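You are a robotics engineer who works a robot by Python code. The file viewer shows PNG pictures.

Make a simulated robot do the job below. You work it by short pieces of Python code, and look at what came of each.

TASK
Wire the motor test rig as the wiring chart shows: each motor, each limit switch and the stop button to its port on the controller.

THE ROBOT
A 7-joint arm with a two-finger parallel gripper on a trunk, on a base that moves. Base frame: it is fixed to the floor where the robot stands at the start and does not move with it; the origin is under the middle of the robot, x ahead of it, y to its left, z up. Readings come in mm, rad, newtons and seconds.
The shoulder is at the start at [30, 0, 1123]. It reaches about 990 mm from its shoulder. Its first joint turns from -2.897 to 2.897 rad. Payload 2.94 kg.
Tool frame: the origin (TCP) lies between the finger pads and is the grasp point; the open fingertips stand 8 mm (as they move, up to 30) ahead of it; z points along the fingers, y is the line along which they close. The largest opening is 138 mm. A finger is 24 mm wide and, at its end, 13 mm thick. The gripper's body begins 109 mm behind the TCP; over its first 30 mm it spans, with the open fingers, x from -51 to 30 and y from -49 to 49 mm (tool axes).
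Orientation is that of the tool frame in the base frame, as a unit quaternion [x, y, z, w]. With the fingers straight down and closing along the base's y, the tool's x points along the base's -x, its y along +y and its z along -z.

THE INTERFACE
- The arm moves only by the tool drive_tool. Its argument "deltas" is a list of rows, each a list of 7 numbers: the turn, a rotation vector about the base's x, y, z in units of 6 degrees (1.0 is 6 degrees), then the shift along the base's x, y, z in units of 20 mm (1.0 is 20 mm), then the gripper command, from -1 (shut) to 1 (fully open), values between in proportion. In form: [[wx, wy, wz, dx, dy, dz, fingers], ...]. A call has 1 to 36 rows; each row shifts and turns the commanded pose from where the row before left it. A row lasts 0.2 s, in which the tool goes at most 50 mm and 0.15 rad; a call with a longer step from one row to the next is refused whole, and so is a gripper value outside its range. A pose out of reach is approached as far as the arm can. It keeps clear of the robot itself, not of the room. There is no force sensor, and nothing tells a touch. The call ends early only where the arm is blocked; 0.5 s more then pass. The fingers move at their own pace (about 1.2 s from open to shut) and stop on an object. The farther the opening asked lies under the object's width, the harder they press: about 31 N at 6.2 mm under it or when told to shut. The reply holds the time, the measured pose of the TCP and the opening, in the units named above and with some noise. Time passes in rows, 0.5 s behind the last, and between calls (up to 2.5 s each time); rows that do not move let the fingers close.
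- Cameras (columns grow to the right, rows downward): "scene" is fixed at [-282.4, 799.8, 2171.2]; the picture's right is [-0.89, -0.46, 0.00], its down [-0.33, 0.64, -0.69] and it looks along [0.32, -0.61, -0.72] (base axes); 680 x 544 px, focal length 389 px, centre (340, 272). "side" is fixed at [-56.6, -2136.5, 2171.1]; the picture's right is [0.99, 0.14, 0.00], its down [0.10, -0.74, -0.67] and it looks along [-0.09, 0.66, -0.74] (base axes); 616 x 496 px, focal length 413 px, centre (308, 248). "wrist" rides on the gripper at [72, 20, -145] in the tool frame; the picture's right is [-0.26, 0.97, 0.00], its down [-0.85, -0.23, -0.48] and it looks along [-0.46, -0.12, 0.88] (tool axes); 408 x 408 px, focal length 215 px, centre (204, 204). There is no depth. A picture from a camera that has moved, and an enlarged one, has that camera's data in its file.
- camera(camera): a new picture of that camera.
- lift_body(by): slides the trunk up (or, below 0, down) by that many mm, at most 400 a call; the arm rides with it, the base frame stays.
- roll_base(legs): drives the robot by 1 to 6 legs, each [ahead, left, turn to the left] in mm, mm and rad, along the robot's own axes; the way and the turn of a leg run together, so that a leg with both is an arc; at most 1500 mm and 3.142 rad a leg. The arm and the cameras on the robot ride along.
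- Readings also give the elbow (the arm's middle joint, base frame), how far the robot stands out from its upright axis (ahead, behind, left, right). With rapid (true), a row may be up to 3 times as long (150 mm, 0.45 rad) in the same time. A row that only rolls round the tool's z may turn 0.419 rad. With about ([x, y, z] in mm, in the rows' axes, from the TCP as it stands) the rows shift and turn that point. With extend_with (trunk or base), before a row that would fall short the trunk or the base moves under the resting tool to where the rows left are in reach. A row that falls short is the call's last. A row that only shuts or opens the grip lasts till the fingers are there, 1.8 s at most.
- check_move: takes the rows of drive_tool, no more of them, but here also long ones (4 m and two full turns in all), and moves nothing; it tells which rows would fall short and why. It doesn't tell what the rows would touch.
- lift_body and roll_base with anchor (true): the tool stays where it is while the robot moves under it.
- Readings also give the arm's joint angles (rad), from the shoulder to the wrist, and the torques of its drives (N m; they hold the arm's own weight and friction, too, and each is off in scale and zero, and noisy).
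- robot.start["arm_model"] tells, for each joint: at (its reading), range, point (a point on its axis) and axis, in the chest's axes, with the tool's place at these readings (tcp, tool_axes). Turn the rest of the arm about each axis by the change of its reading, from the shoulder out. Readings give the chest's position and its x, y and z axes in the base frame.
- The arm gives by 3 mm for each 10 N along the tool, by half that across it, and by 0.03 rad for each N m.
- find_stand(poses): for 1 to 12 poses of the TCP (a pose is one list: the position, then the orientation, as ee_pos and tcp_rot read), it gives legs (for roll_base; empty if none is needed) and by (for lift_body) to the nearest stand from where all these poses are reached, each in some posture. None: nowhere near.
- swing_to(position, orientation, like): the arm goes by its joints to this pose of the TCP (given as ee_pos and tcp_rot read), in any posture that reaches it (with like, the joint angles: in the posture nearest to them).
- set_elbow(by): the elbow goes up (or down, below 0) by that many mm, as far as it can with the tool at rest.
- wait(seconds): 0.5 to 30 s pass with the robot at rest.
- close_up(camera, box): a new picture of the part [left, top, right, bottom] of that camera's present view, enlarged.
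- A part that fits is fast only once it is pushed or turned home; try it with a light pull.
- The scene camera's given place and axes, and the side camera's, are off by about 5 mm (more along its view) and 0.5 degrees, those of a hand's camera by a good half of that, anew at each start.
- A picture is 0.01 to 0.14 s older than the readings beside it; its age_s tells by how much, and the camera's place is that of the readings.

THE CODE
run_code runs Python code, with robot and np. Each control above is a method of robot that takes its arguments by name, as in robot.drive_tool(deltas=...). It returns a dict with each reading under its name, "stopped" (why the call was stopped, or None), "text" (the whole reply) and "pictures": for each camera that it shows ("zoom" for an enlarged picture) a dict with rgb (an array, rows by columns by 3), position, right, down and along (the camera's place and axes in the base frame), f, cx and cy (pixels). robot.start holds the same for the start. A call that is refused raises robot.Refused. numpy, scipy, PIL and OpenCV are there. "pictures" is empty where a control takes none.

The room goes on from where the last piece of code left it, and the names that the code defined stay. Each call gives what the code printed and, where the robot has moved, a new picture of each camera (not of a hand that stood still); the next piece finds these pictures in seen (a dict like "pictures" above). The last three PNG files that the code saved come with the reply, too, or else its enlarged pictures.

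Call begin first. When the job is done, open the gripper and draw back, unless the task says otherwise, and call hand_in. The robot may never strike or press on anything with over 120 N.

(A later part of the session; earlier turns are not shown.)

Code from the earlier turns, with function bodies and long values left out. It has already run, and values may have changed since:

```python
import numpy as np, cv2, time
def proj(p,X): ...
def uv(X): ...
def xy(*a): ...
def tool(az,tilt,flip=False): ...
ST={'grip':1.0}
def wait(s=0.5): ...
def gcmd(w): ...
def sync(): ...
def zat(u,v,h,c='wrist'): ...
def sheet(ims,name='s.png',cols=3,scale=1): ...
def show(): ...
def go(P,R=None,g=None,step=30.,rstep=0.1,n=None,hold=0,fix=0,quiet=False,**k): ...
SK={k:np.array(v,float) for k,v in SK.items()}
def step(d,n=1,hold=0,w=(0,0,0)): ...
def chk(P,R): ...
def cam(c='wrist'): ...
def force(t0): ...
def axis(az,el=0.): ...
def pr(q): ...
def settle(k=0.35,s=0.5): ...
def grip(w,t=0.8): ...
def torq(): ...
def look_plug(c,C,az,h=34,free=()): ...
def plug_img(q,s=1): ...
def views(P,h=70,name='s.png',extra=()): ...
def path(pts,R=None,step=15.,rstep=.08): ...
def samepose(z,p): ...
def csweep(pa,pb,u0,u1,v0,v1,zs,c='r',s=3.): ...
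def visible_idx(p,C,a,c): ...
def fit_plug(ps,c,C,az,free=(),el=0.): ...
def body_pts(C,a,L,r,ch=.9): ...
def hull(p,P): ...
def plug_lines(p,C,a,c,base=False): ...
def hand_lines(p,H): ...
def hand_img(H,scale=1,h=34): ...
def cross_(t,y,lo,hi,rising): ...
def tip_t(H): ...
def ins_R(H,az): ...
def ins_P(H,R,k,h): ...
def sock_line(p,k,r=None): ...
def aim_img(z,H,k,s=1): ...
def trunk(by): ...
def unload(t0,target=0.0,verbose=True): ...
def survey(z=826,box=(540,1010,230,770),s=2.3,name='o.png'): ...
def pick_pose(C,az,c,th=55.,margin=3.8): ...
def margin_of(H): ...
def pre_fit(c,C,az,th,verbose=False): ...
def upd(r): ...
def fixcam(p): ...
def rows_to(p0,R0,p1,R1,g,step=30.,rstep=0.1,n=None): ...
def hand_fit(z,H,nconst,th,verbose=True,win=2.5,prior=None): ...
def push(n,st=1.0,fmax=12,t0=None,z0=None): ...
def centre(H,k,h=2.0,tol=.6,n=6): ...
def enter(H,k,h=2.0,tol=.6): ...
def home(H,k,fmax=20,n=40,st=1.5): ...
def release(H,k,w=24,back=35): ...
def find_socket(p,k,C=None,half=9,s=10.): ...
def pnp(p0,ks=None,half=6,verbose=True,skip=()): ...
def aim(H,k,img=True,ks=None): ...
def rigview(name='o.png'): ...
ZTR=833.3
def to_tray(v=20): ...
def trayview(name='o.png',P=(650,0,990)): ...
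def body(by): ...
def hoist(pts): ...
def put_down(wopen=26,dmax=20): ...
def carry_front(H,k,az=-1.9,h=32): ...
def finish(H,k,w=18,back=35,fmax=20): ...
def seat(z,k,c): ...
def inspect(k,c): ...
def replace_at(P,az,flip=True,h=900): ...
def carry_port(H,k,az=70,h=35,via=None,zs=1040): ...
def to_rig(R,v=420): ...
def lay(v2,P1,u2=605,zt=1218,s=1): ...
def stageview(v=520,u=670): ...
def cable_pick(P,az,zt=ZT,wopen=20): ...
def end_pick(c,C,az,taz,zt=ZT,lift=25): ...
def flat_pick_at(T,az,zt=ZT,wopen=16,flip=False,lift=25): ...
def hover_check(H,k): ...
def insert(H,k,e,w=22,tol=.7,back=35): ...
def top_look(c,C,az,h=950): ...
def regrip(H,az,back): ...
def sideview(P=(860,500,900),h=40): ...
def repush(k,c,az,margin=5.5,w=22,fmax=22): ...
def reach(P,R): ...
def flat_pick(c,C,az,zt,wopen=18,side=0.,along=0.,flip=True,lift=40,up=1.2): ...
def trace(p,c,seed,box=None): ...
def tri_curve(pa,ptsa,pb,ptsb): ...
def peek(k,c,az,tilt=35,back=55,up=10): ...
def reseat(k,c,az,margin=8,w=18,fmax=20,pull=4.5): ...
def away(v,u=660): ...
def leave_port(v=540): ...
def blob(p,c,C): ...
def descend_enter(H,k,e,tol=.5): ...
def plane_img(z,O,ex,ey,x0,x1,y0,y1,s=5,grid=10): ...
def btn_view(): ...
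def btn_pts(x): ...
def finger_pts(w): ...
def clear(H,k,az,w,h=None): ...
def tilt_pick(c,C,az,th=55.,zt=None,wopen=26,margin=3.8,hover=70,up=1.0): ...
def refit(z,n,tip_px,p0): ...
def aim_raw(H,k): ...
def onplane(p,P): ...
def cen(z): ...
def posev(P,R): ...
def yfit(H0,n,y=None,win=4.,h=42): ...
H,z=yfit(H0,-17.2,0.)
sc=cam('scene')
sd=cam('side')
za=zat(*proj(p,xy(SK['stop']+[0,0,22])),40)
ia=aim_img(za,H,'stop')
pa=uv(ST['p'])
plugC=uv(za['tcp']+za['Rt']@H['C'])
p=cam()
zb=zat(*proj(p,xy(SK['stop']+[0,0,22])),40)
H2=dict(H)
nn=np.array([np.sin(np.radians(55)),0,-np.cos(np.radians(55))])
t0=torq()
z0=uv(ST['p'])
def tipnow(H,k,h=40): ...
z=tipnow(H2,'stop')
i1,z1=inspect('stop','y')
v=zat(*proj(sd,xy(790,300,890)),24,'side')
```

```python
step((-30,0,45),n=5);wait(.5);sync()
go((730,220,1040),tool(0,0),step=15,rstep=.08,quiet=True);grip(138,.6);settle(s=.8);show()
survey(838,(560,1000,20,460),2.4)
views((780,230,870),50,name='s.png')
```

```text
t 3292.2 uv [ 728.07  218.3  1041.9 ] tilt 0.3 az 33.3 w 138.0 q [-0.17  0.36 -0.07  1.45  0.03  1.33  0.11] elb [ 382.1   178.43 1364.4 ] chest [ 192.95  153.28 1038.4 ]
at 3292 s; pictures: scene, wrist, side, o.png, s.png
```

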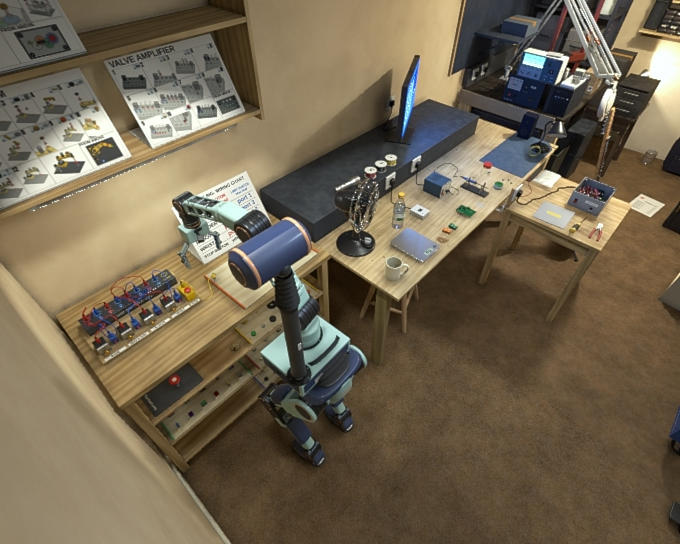

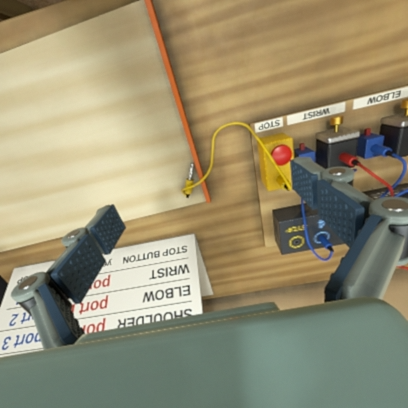

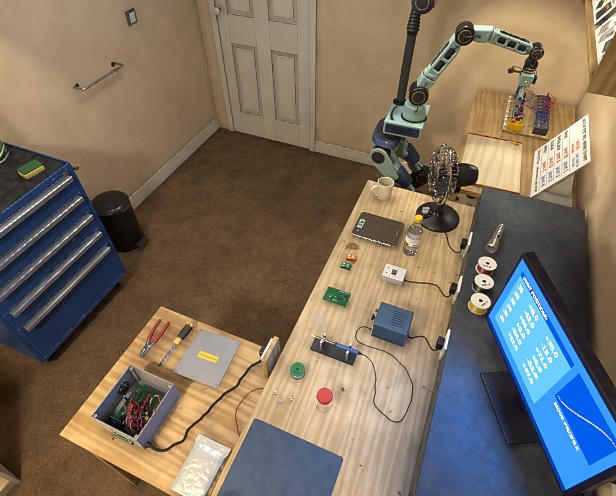

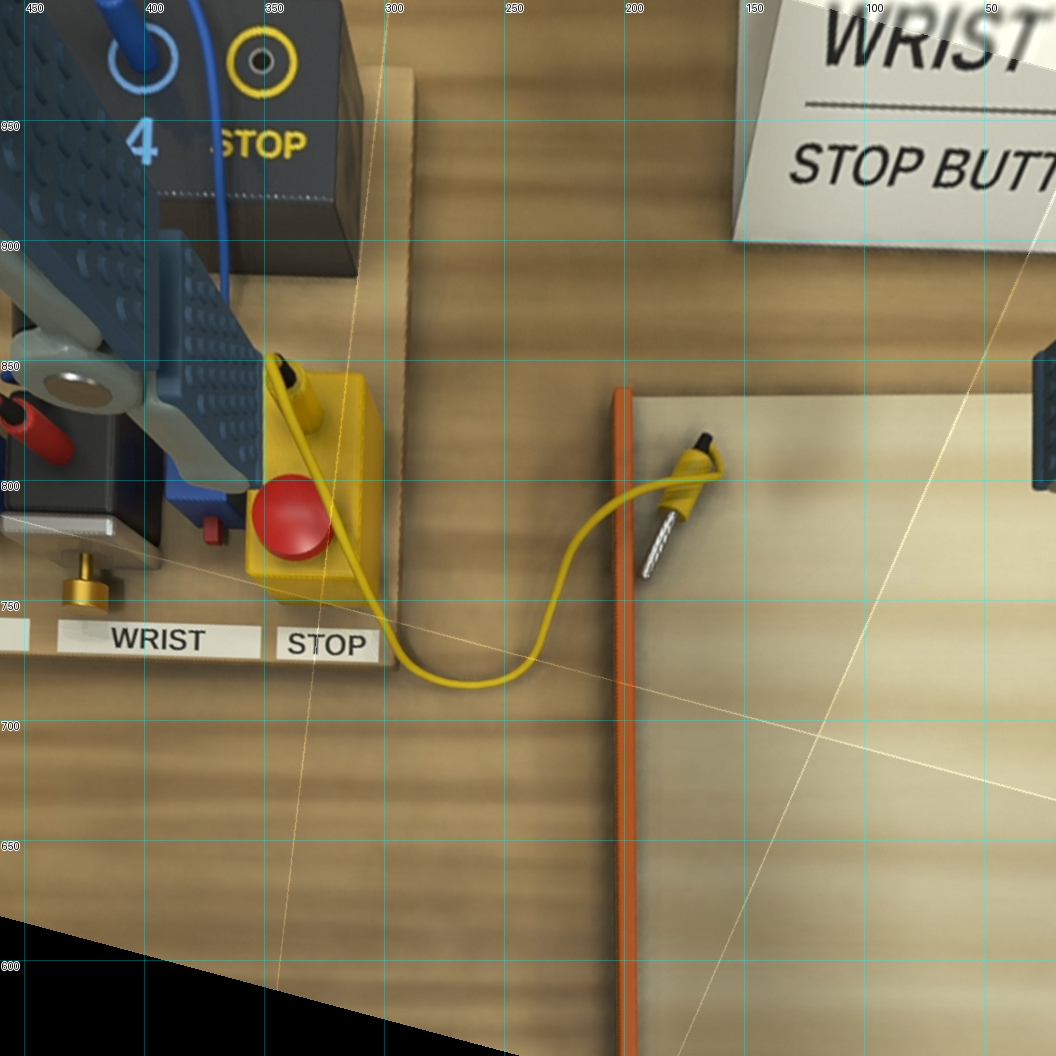

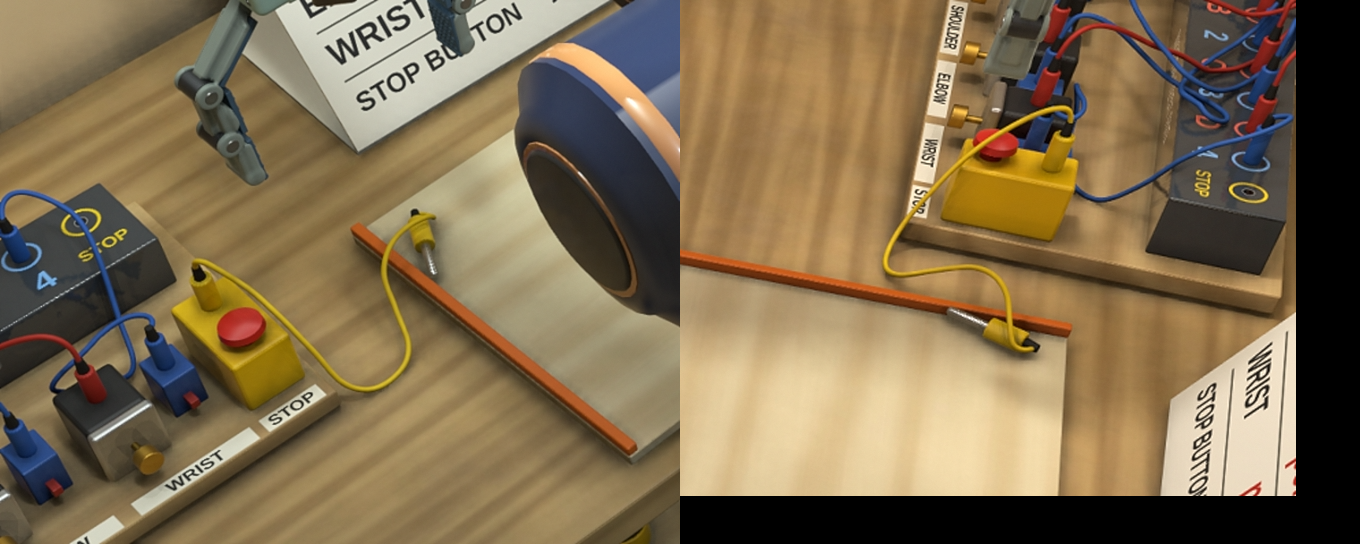

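```python
go((770,190,960),tool(0,0),g=gcmd(70),step=15,quiet=True);settle(s=.8)
q=look_plug('y',[797,175,ZTR+7],156);pr(q)
pa=cam();za=zat(*proj(pa,xy(785,195,845)),60)
zs=zat(*proj(sd,xy(785,195,845)),16,'side');zc=zat(*proj(sc,xy(785,195,845)),24,'scene')
sheet([zs,zc,za,plug_img(q)],cols=2)
survey(850,(700,860,120,280),5.)
```

```text
{'u': 798.46, 'v': 174.04, 'z': 840.3, 'az': 150.46, 'el': 0.0, 'L': 26.0, 'r': 6.8, 'rms': 0.75}
at 3295 s; pictures: scene, wrist, side, s.png, o.png
```

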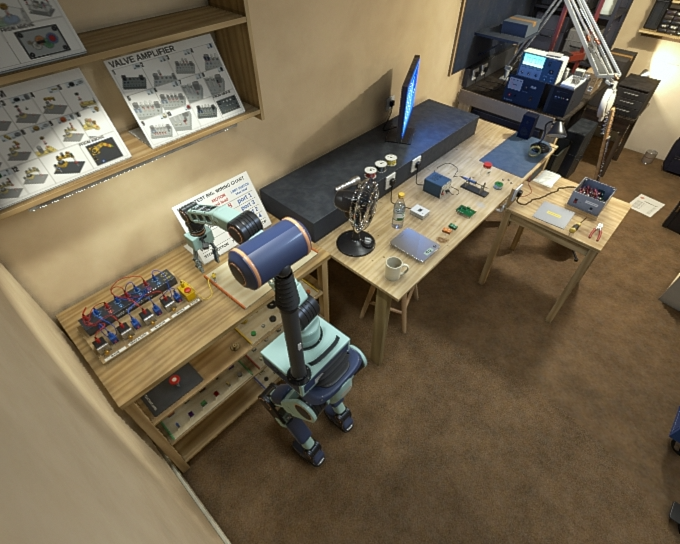

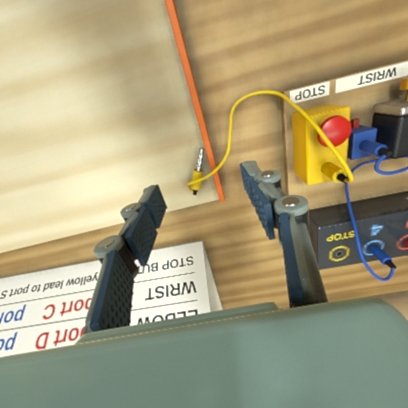

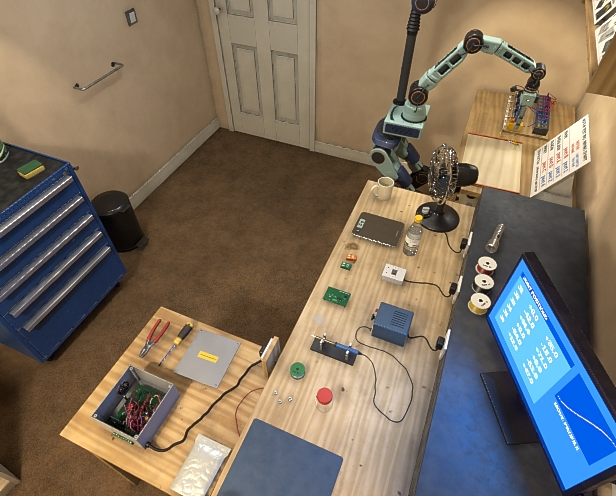

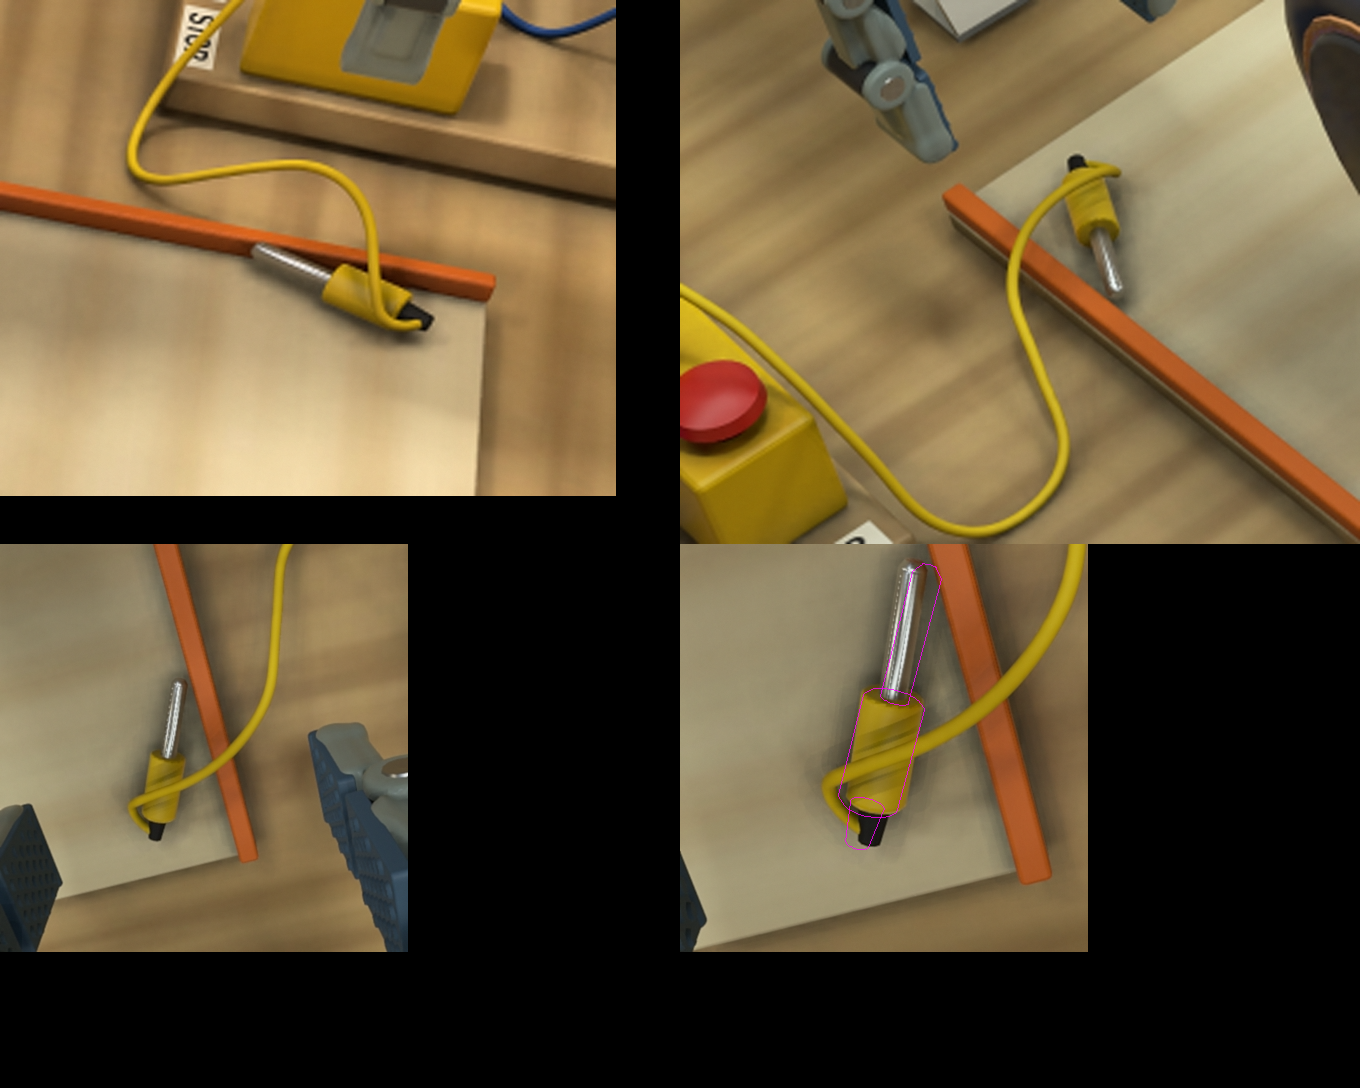

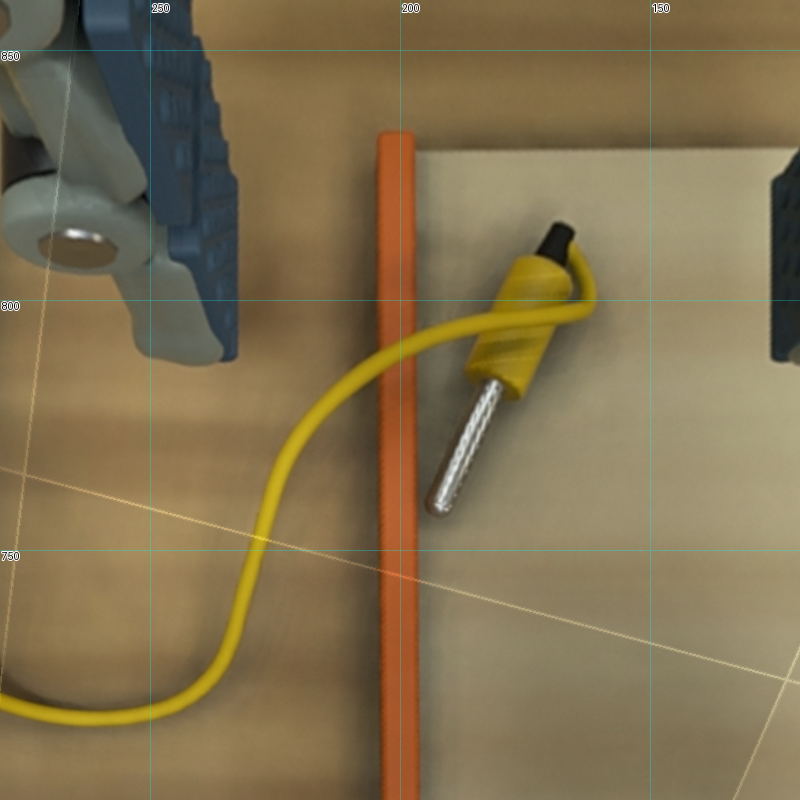

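```python
cw=uv(za['position']);print(cw)
from PIL import Image,ImageDraw
def raydraw(z,pts,zs_=np.arange(830,891,10)):
    im=Image.fromarray(z['rgb']).convert('RGB');d=ImageDraw.Draw(im)
    for P in pts:
        P=np.array([P[0],P[1],850.])
        L=[proj(z,xy(cw+(P-cw)*(h-cw[2])/(850-cw[2]))) for h in zs_]
        d.line([tuple(l) for l in L],fill=(0,255,255),width=1)
        for l,h in zip(L,zs_):
            d.ellipse([l[0]-2,l[1]-2,l[0]+2,l[1]+2],fill=(255,0,255))
            if h in(830,860,890): d.text((l[0]+4,l[1]-4),str(h),fill=(0,0,0))
    return im
pts=[(790.3,200),(796.3,180),(774,220.5),(799,162),(745,229.5)]
a=raydraw(zs,pts);b=raydraw(zc,pts)
# rim corner as a check of the fixed cameras
for z_,im in((zs,a),(zc,b)):
    d=ImageDraw.Draw(im)
    for X in ([834.5,197,848],[834.5,204.5,848]):
        l=proj(z_,xy(X));d.ellipse([l[0]-2,l[1]-2,l[0]+2,l[1]+2],fill=(0,0,255))
o=Image.new('RGB',(1296,544));o.paste(a,(0,0));o.paste(b,(616,0));o.save('s.png')
```

```text
[ 697.03  212.11 1107.4 ]
at 3295 s; pictures: s.png
```

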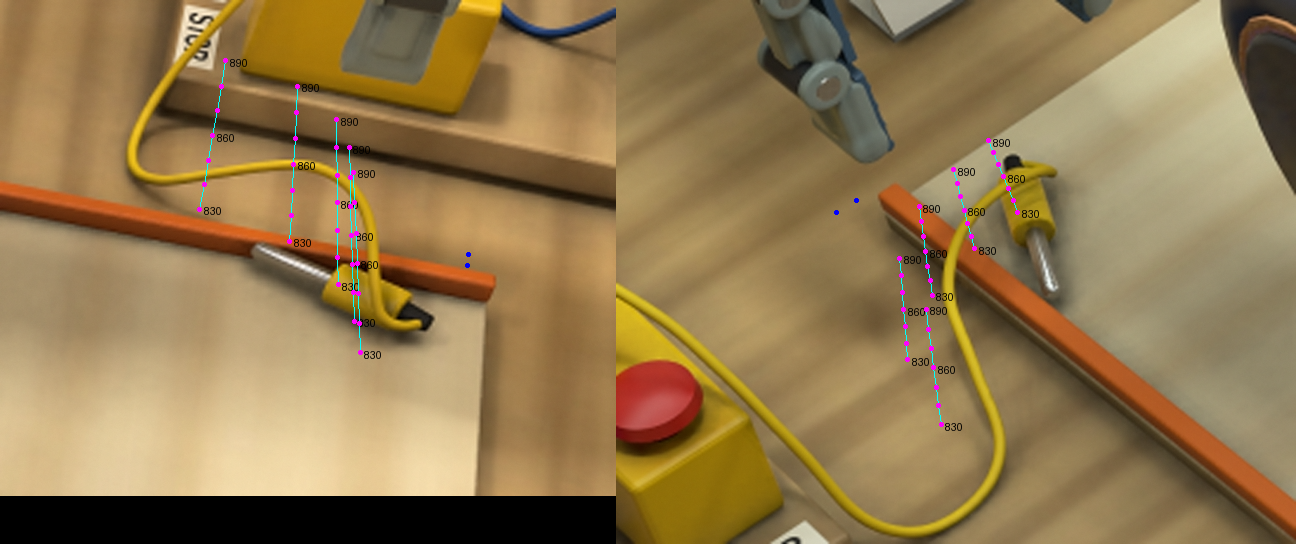

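```python
def raydraw(z,pts,off,zs_=np.arange(830,891,10)):
    im=Image.fromarray(z['rgb']).convert('RGB');d=ImageDraw.Draw(im)
    for P in pts:
        P=np.array([P[0],P[1],850.])
        L=[np.array(proj(z,xy(cw+(P-cw)*(h-cw[2])/(850-cw[2]))))+off for h in zs_]
        d.line([tuple(l) for l in L],fill=(0,255,255),width=1)
        for l,h in zip(L,zs_):
            d.ellipse([l[0]-2,l[1]-2,l[0]+2,l[1]+2],fill=(255,0,255))
            if h in(830,860,890): d.text((l[0]+4,l[1]-4),str(h),fill=(0,0,0))
    return im
a=raydraw(zs,pts,np.array([26,21]));b=raydraw(zc,pts,np.array([41,-16]))
o=Image.new('RGB',(1296,544));o.paste(a,(0,0));o.paste(b,(616,0));o.save('s.png')
```

```text
at 3295 s; pictures: s.png
```

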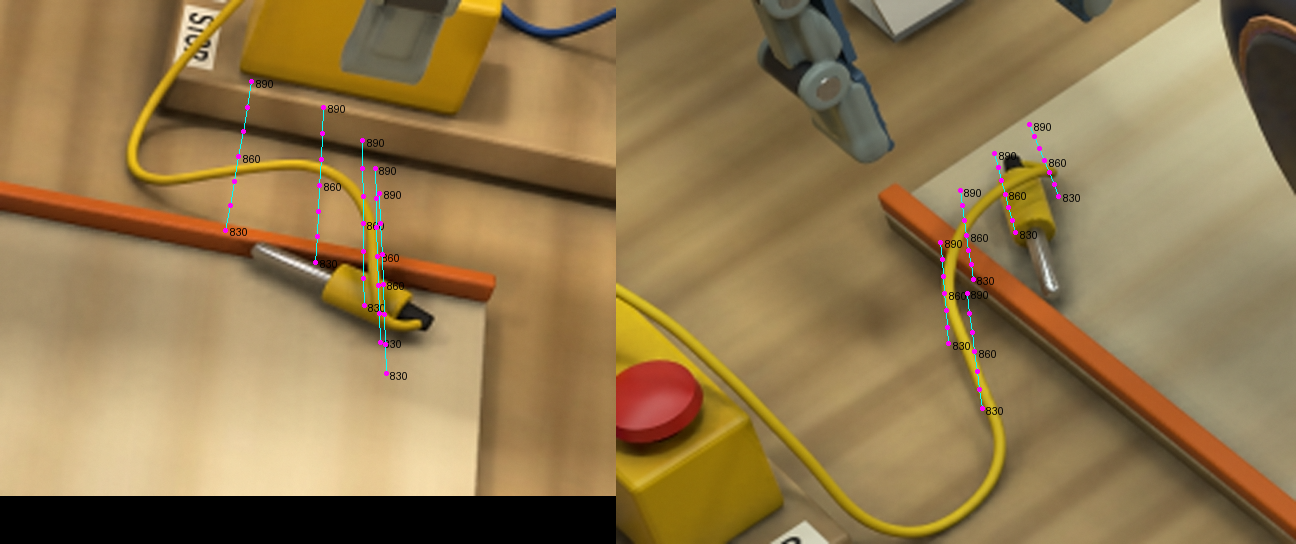

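```python
R=tool(-65,0);G=np.array([784.5,199.,868.])
print(chk((G[0],G[1],940),R)['text'])
go((G[0],G[1],945),R,g=gcmd(30),step=15,rstep=.1,quiet=True);settle(s=.8)
p=cam();z=zat(*proj(p,xy(G)),50);im=Image.fromarray(z['rgb']).convert('RGB');d=ImageDraw.Draw(im)
for X in ([783.8,200.8,868],[790.5,181.9,865],[768.6,219.9,868]):
    l=proj(z,xy(X));d.ellipse([l[0]-3,l[1]-3,l[0]+3,l[1]+3],fill=(255,0,255))
go((G[0],G[1],882),step=8,quiet=True);settle(s=.8);show()
z2=zat(200,190,51);v=zat(*proj(sd,xy(790,195,860)),20,'side');sheet([im,z2,v],cols=2)
```

```text
every row is in reach
t 3301.3 uv [783.16 197.79 881.7 ] tilt 0.2 az -160.7 w 30.4 q [-0.26  0.67 -0.28  1.46  0.2   1.05  1.08] elb [ 466.82  211.93 1302.8 ] chest [ 192.95  153.28 1038.4 ]
at 3301 s; pictures: scene, wrist, side, s.png
```

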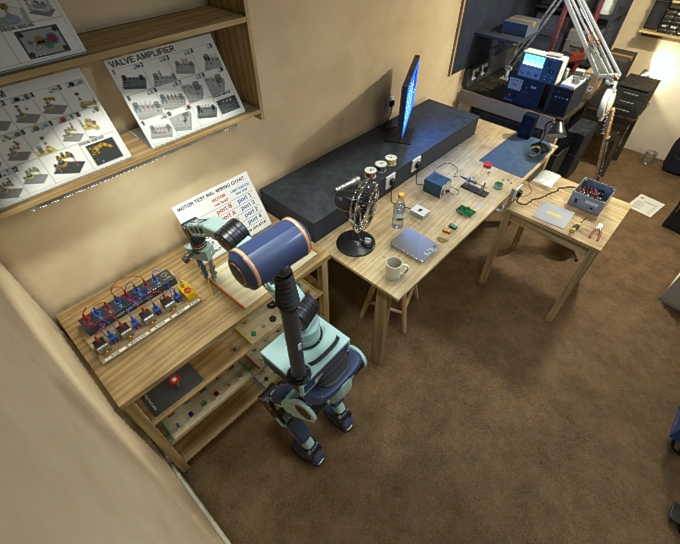

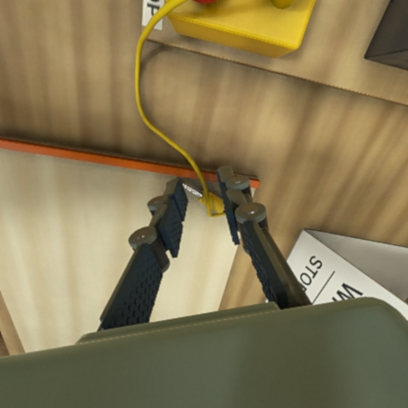

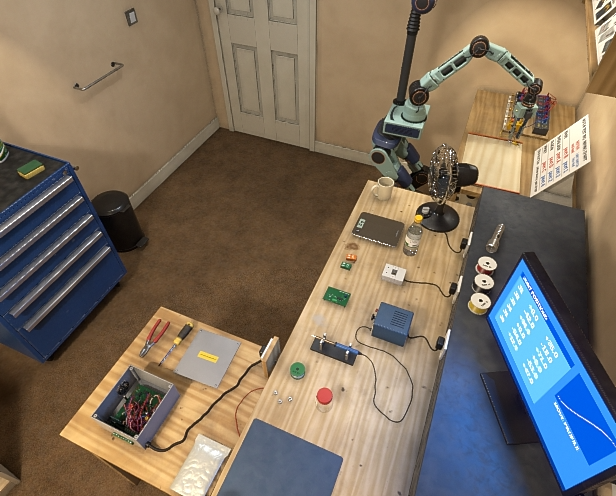

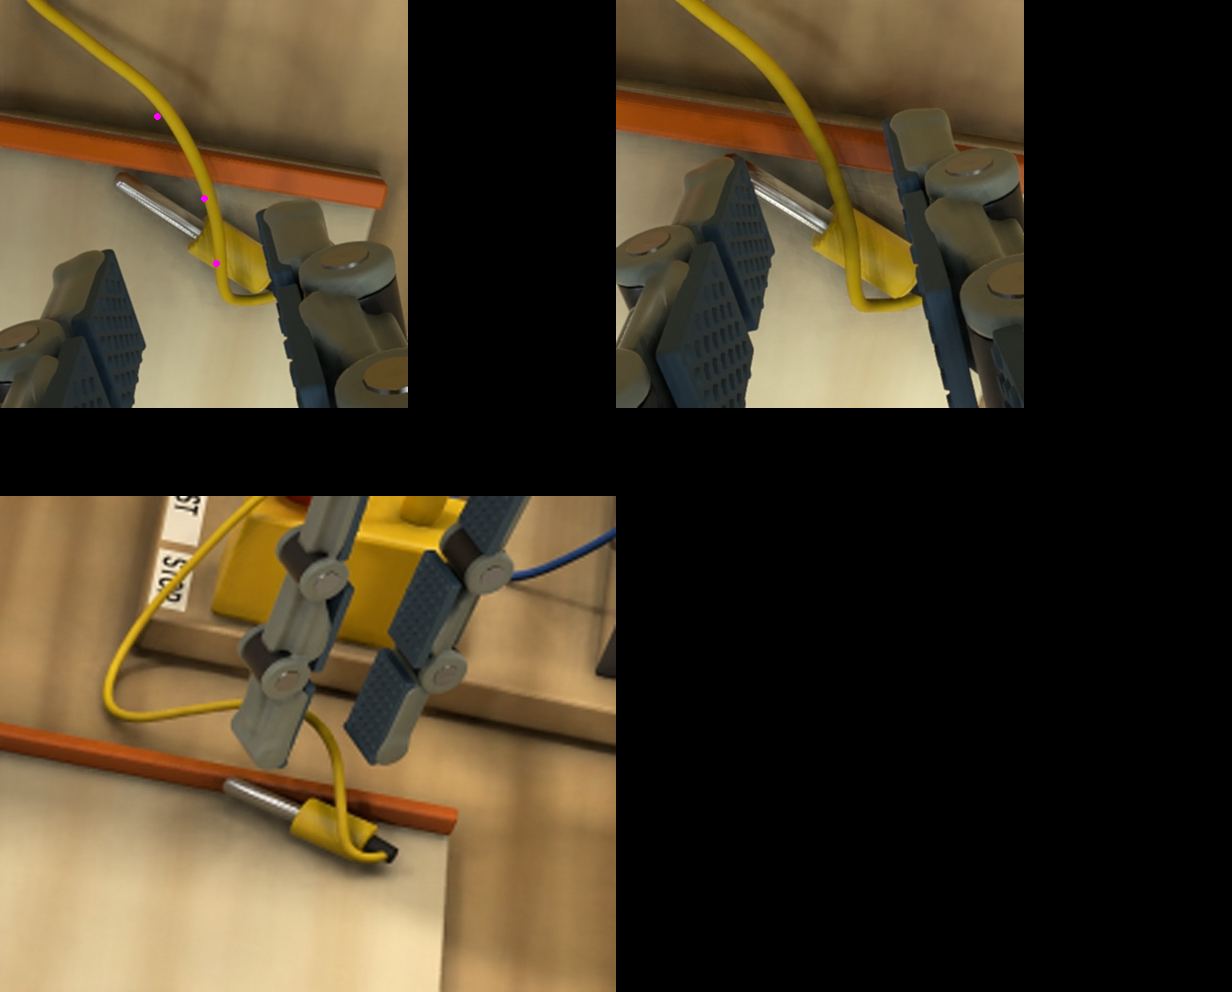

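```python
step((2,0,-4),n=2);wait(.6);print(uv(ST['p']));w=grip(0,1.);print('width',w);a=zat(200,190,51)
step((-10,5,40),n=6);wait(.6);v1=zat(*proj(sd,xy(780,200,880)),24,'side')
step((-20,10,45),n=6);wait(1.);print(ST['r']['gripper_width'],uv(ST['p']))
b=zat(200,190,60);v=zat(*proj(sd,xy(760,215,900)),28,'side');sheet([v1,v,a,b],cols=2)
```

```text
[784.92 199.03 878.7 ]
width 1.9
1.9 [755.39 215.8  964.3 ]
at 3310 s; pictures: scene, wrist, side, s.png
```

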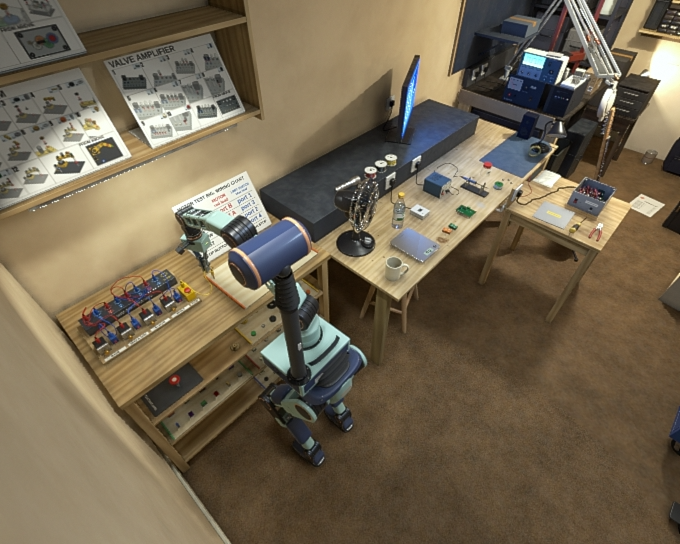

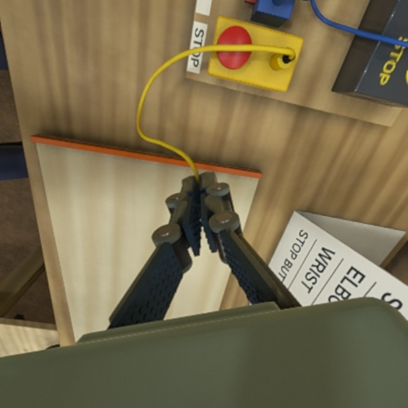

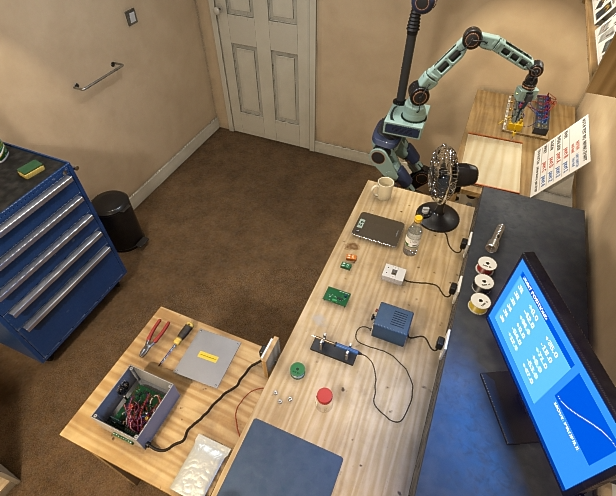

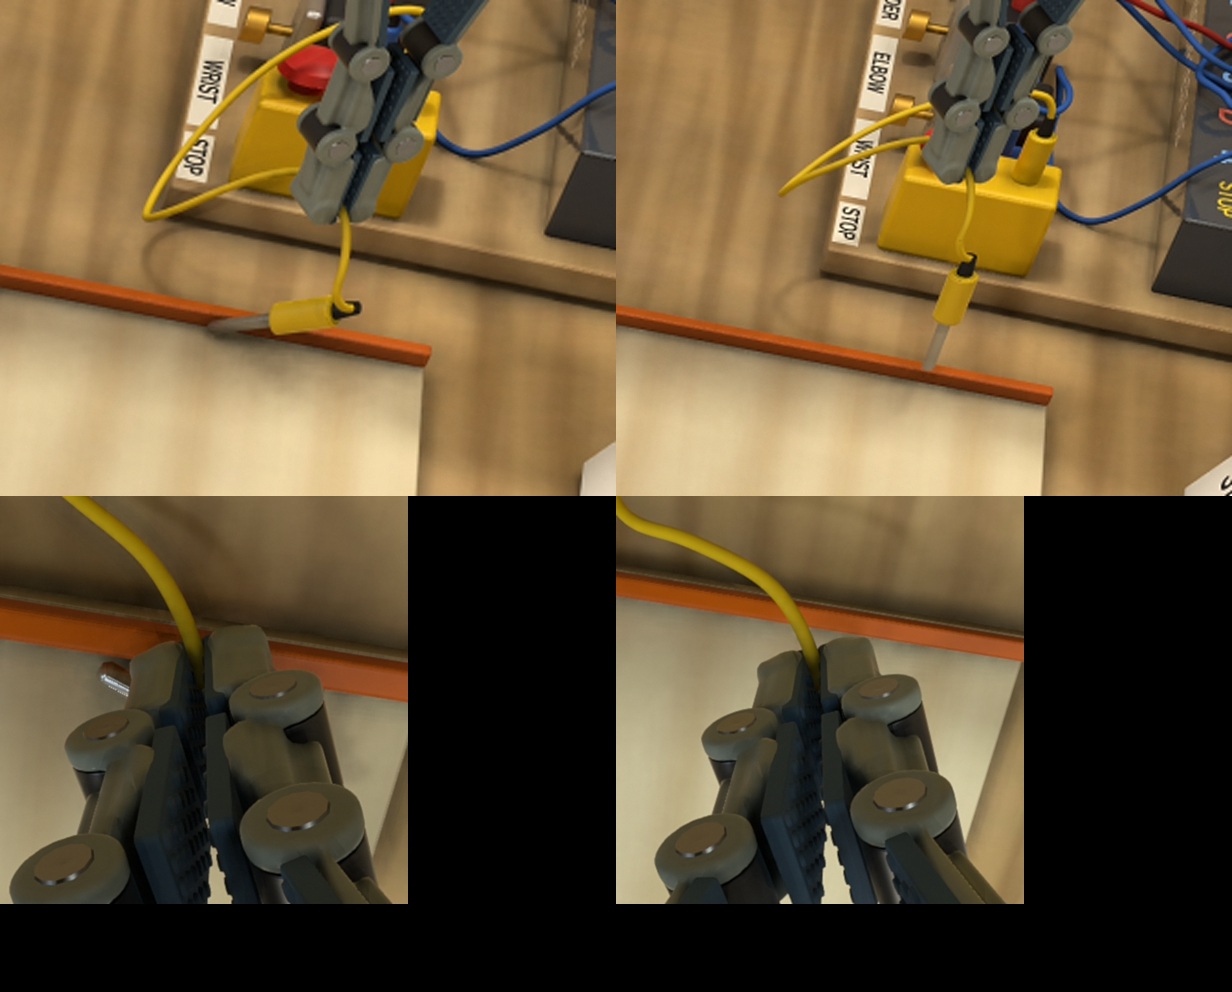

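```python
sync();R=tool(-90,0)
path([(745,200,985),((700,105,985),R)],step=8);wait(1.5)
go((700,105,950),step=6,quiet=True);wait(1.5);show()
v1=zat(*proj(sd,xy(710,110,880)),28,'side')
path([(700,115,943),(700,135,935),(700,158,915),(700,176,892),(700,184,880)],step=4);wait(1.)
v2=zat(*proj(sd,xy(710,140,860)),28,'side');b=zat(200,200,80);sheet([v1,v2,b],cols=2)
```

```text
t 3318.6 uv [701.05 104.96 950.1 ] tilt 0.4 az -162.0 w 1.9 q [-0.23  0.39 -0.43  1.72  0.17  1.08  1.33] elb [ 389.92  179.28 1359.  ] chest [ 192.95  153.28 1038.4 ]
at 3326 s; pictures: scene, wrist, side, s.png
```

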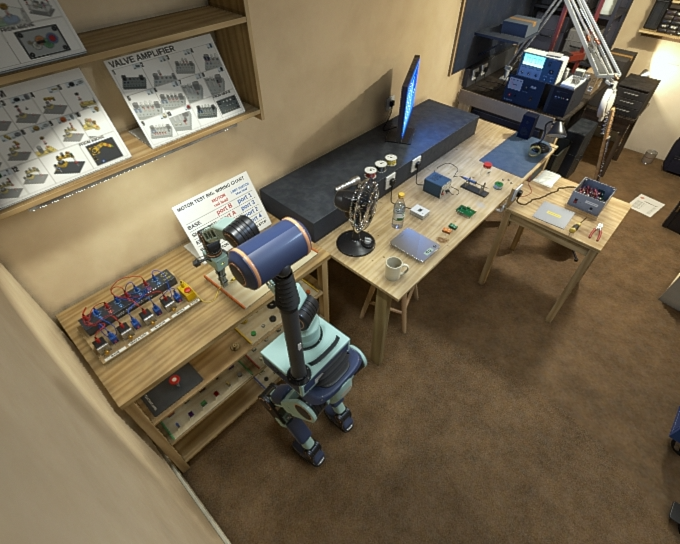

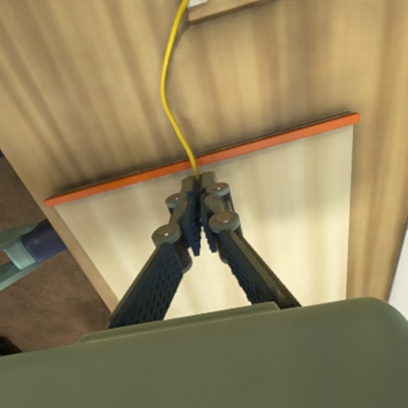

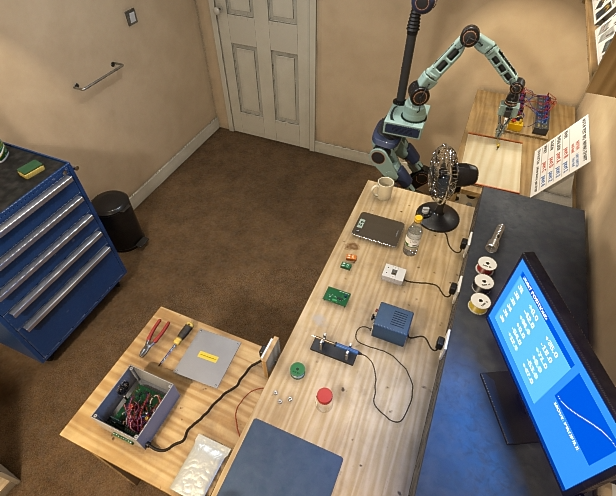

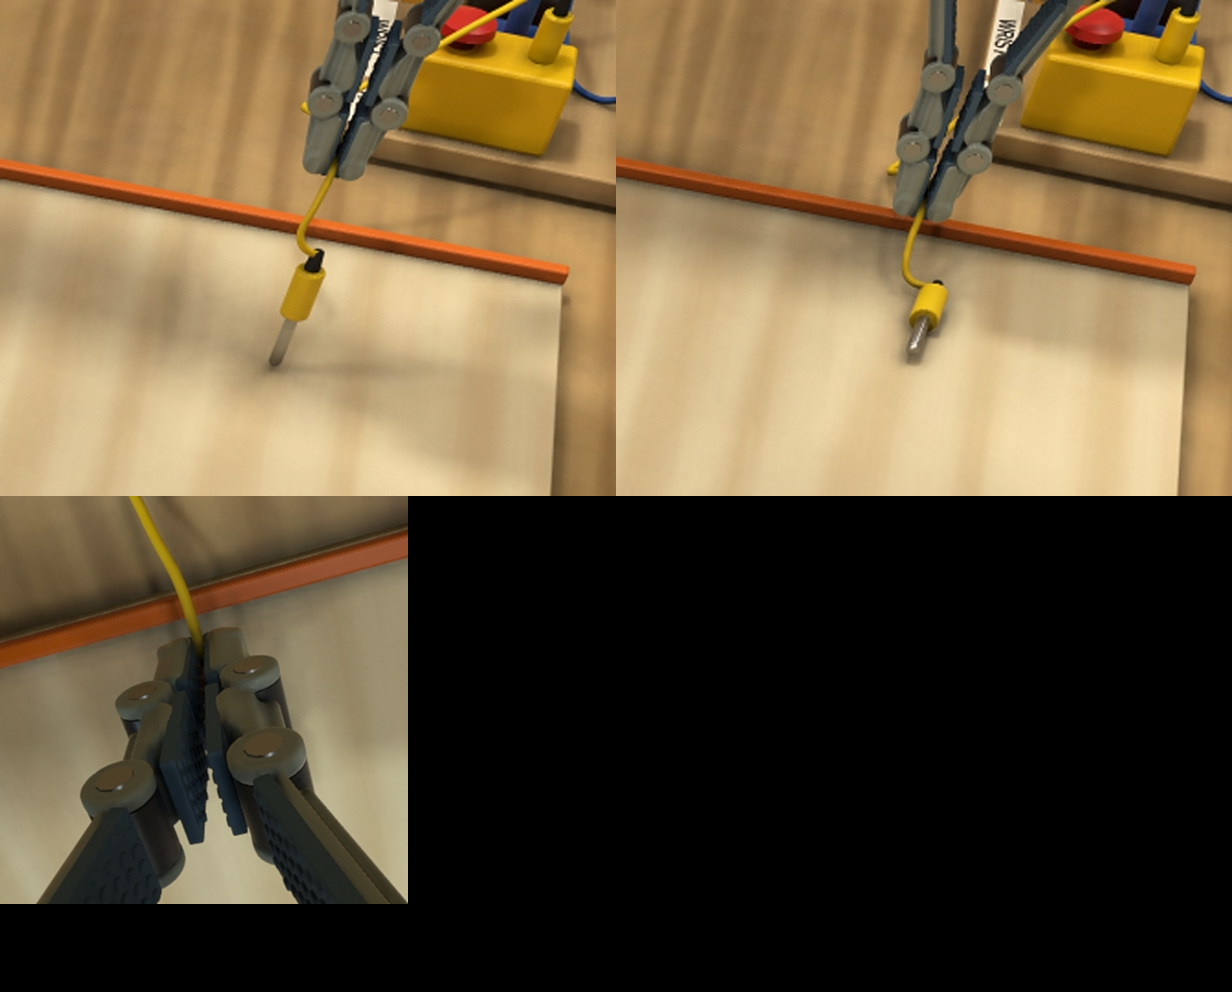

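```python
step((0,0,-4),n=2);wait(.5);print(grip(22,1.));wait(.8)
step((0,0,60),n=6);wait(.8)
v2=zat(*proj(sd,xy(710,150,860)),28,'side')
go((700,130,960),g=gcmd(60),step=10,quiet=True);settle(s=.8)
sheet([v2],name='s.png');survey(840,(600,840,40,340),3.6)
```

```text
22.1
at 3335 s; pictures: scene, wrist, side, s.png, o.png
```

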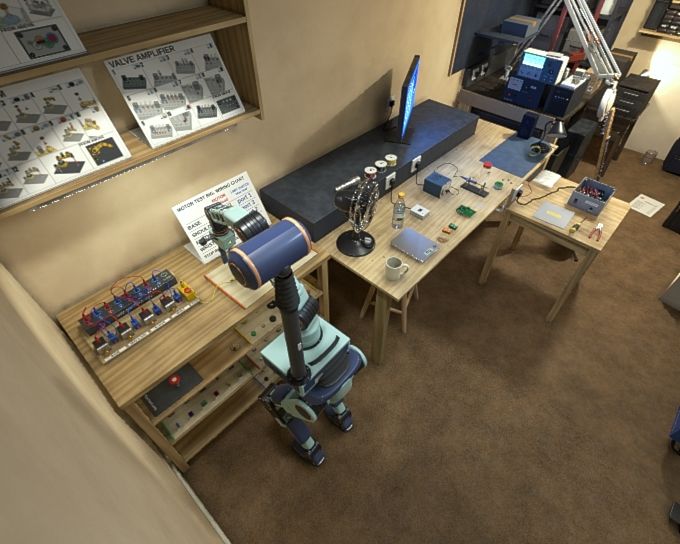

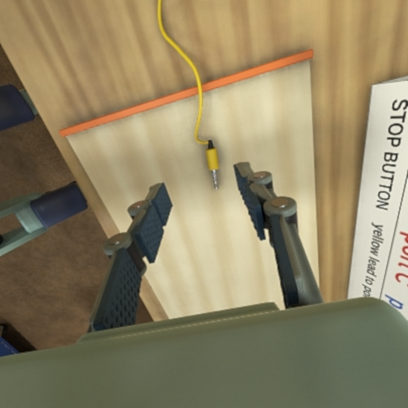

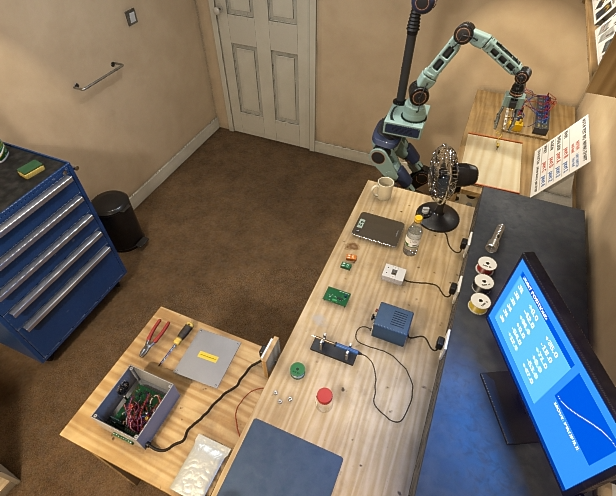

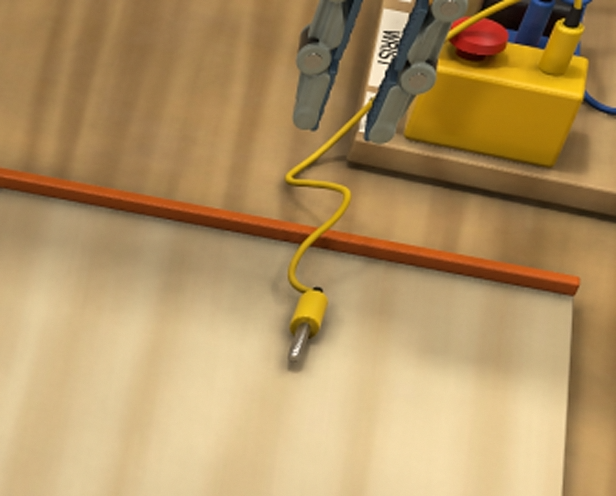

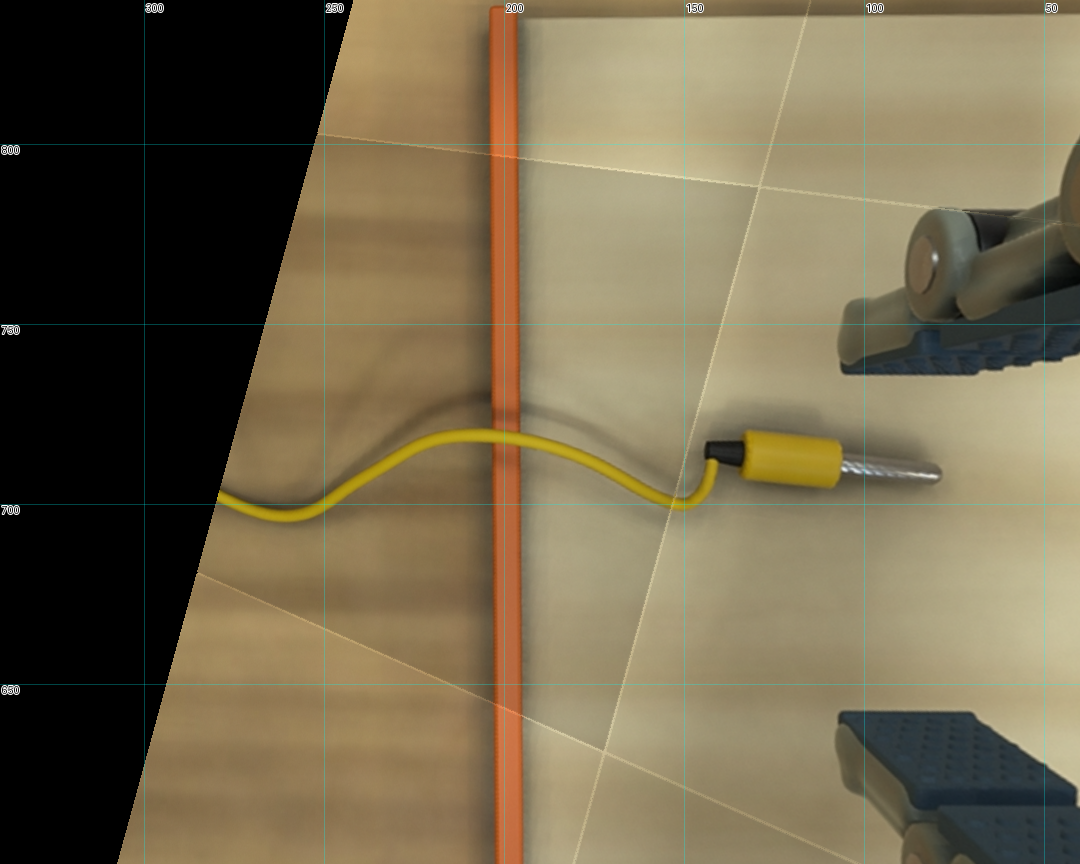

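```python
q=look_plug('y',[712.5,120,ZTR+7],-96);pr(q);Cb=q['C'].copy();azb=q['az']
go((700,110,975),tool(0,0),step=15,rstep=.12,quiet=True)
go((700,110,975),tool(88,0),step=15,rstep=.12,quiet=True)
P,R=pick_pose(np.array([Cb[0],Cb[1],ZTR+7]),-92,'y',55.,5.5);print(P)
print(chk(P+[0,0,70],R)['text']);print(chk(P,R)['text'])
go(P+[0,0,70],R,g=gcmd(26),step=15,rstep=.08,quiet=True);settle(s=.8);show()
views((740,230,900),50,extra=[plug_img(q),zat(200,170,70)])
```

```text
{'u': 712.49, 'v': 120.97, 'z': 840.3, 'az': -96.01, 'el': 0.0, 'L': 26.0, 'r': 6.8, 'rms': 0.21}
[713.16 140.25 857.27]
every row is in reach
every row is in reach
t 3344.5 uv [715.28 140.52 927.14] tilt 55.1 az -91.9 w 26.0 q [-0.45  0.71 -0.08  1.6  -0.81  1.41 -0.77] elb [ 456.5   267.35 1292.7 ] chest [ 192.95  153.28 1038.6 ]
at 3344 s; pictures: scene, wrist, side, s.png
```

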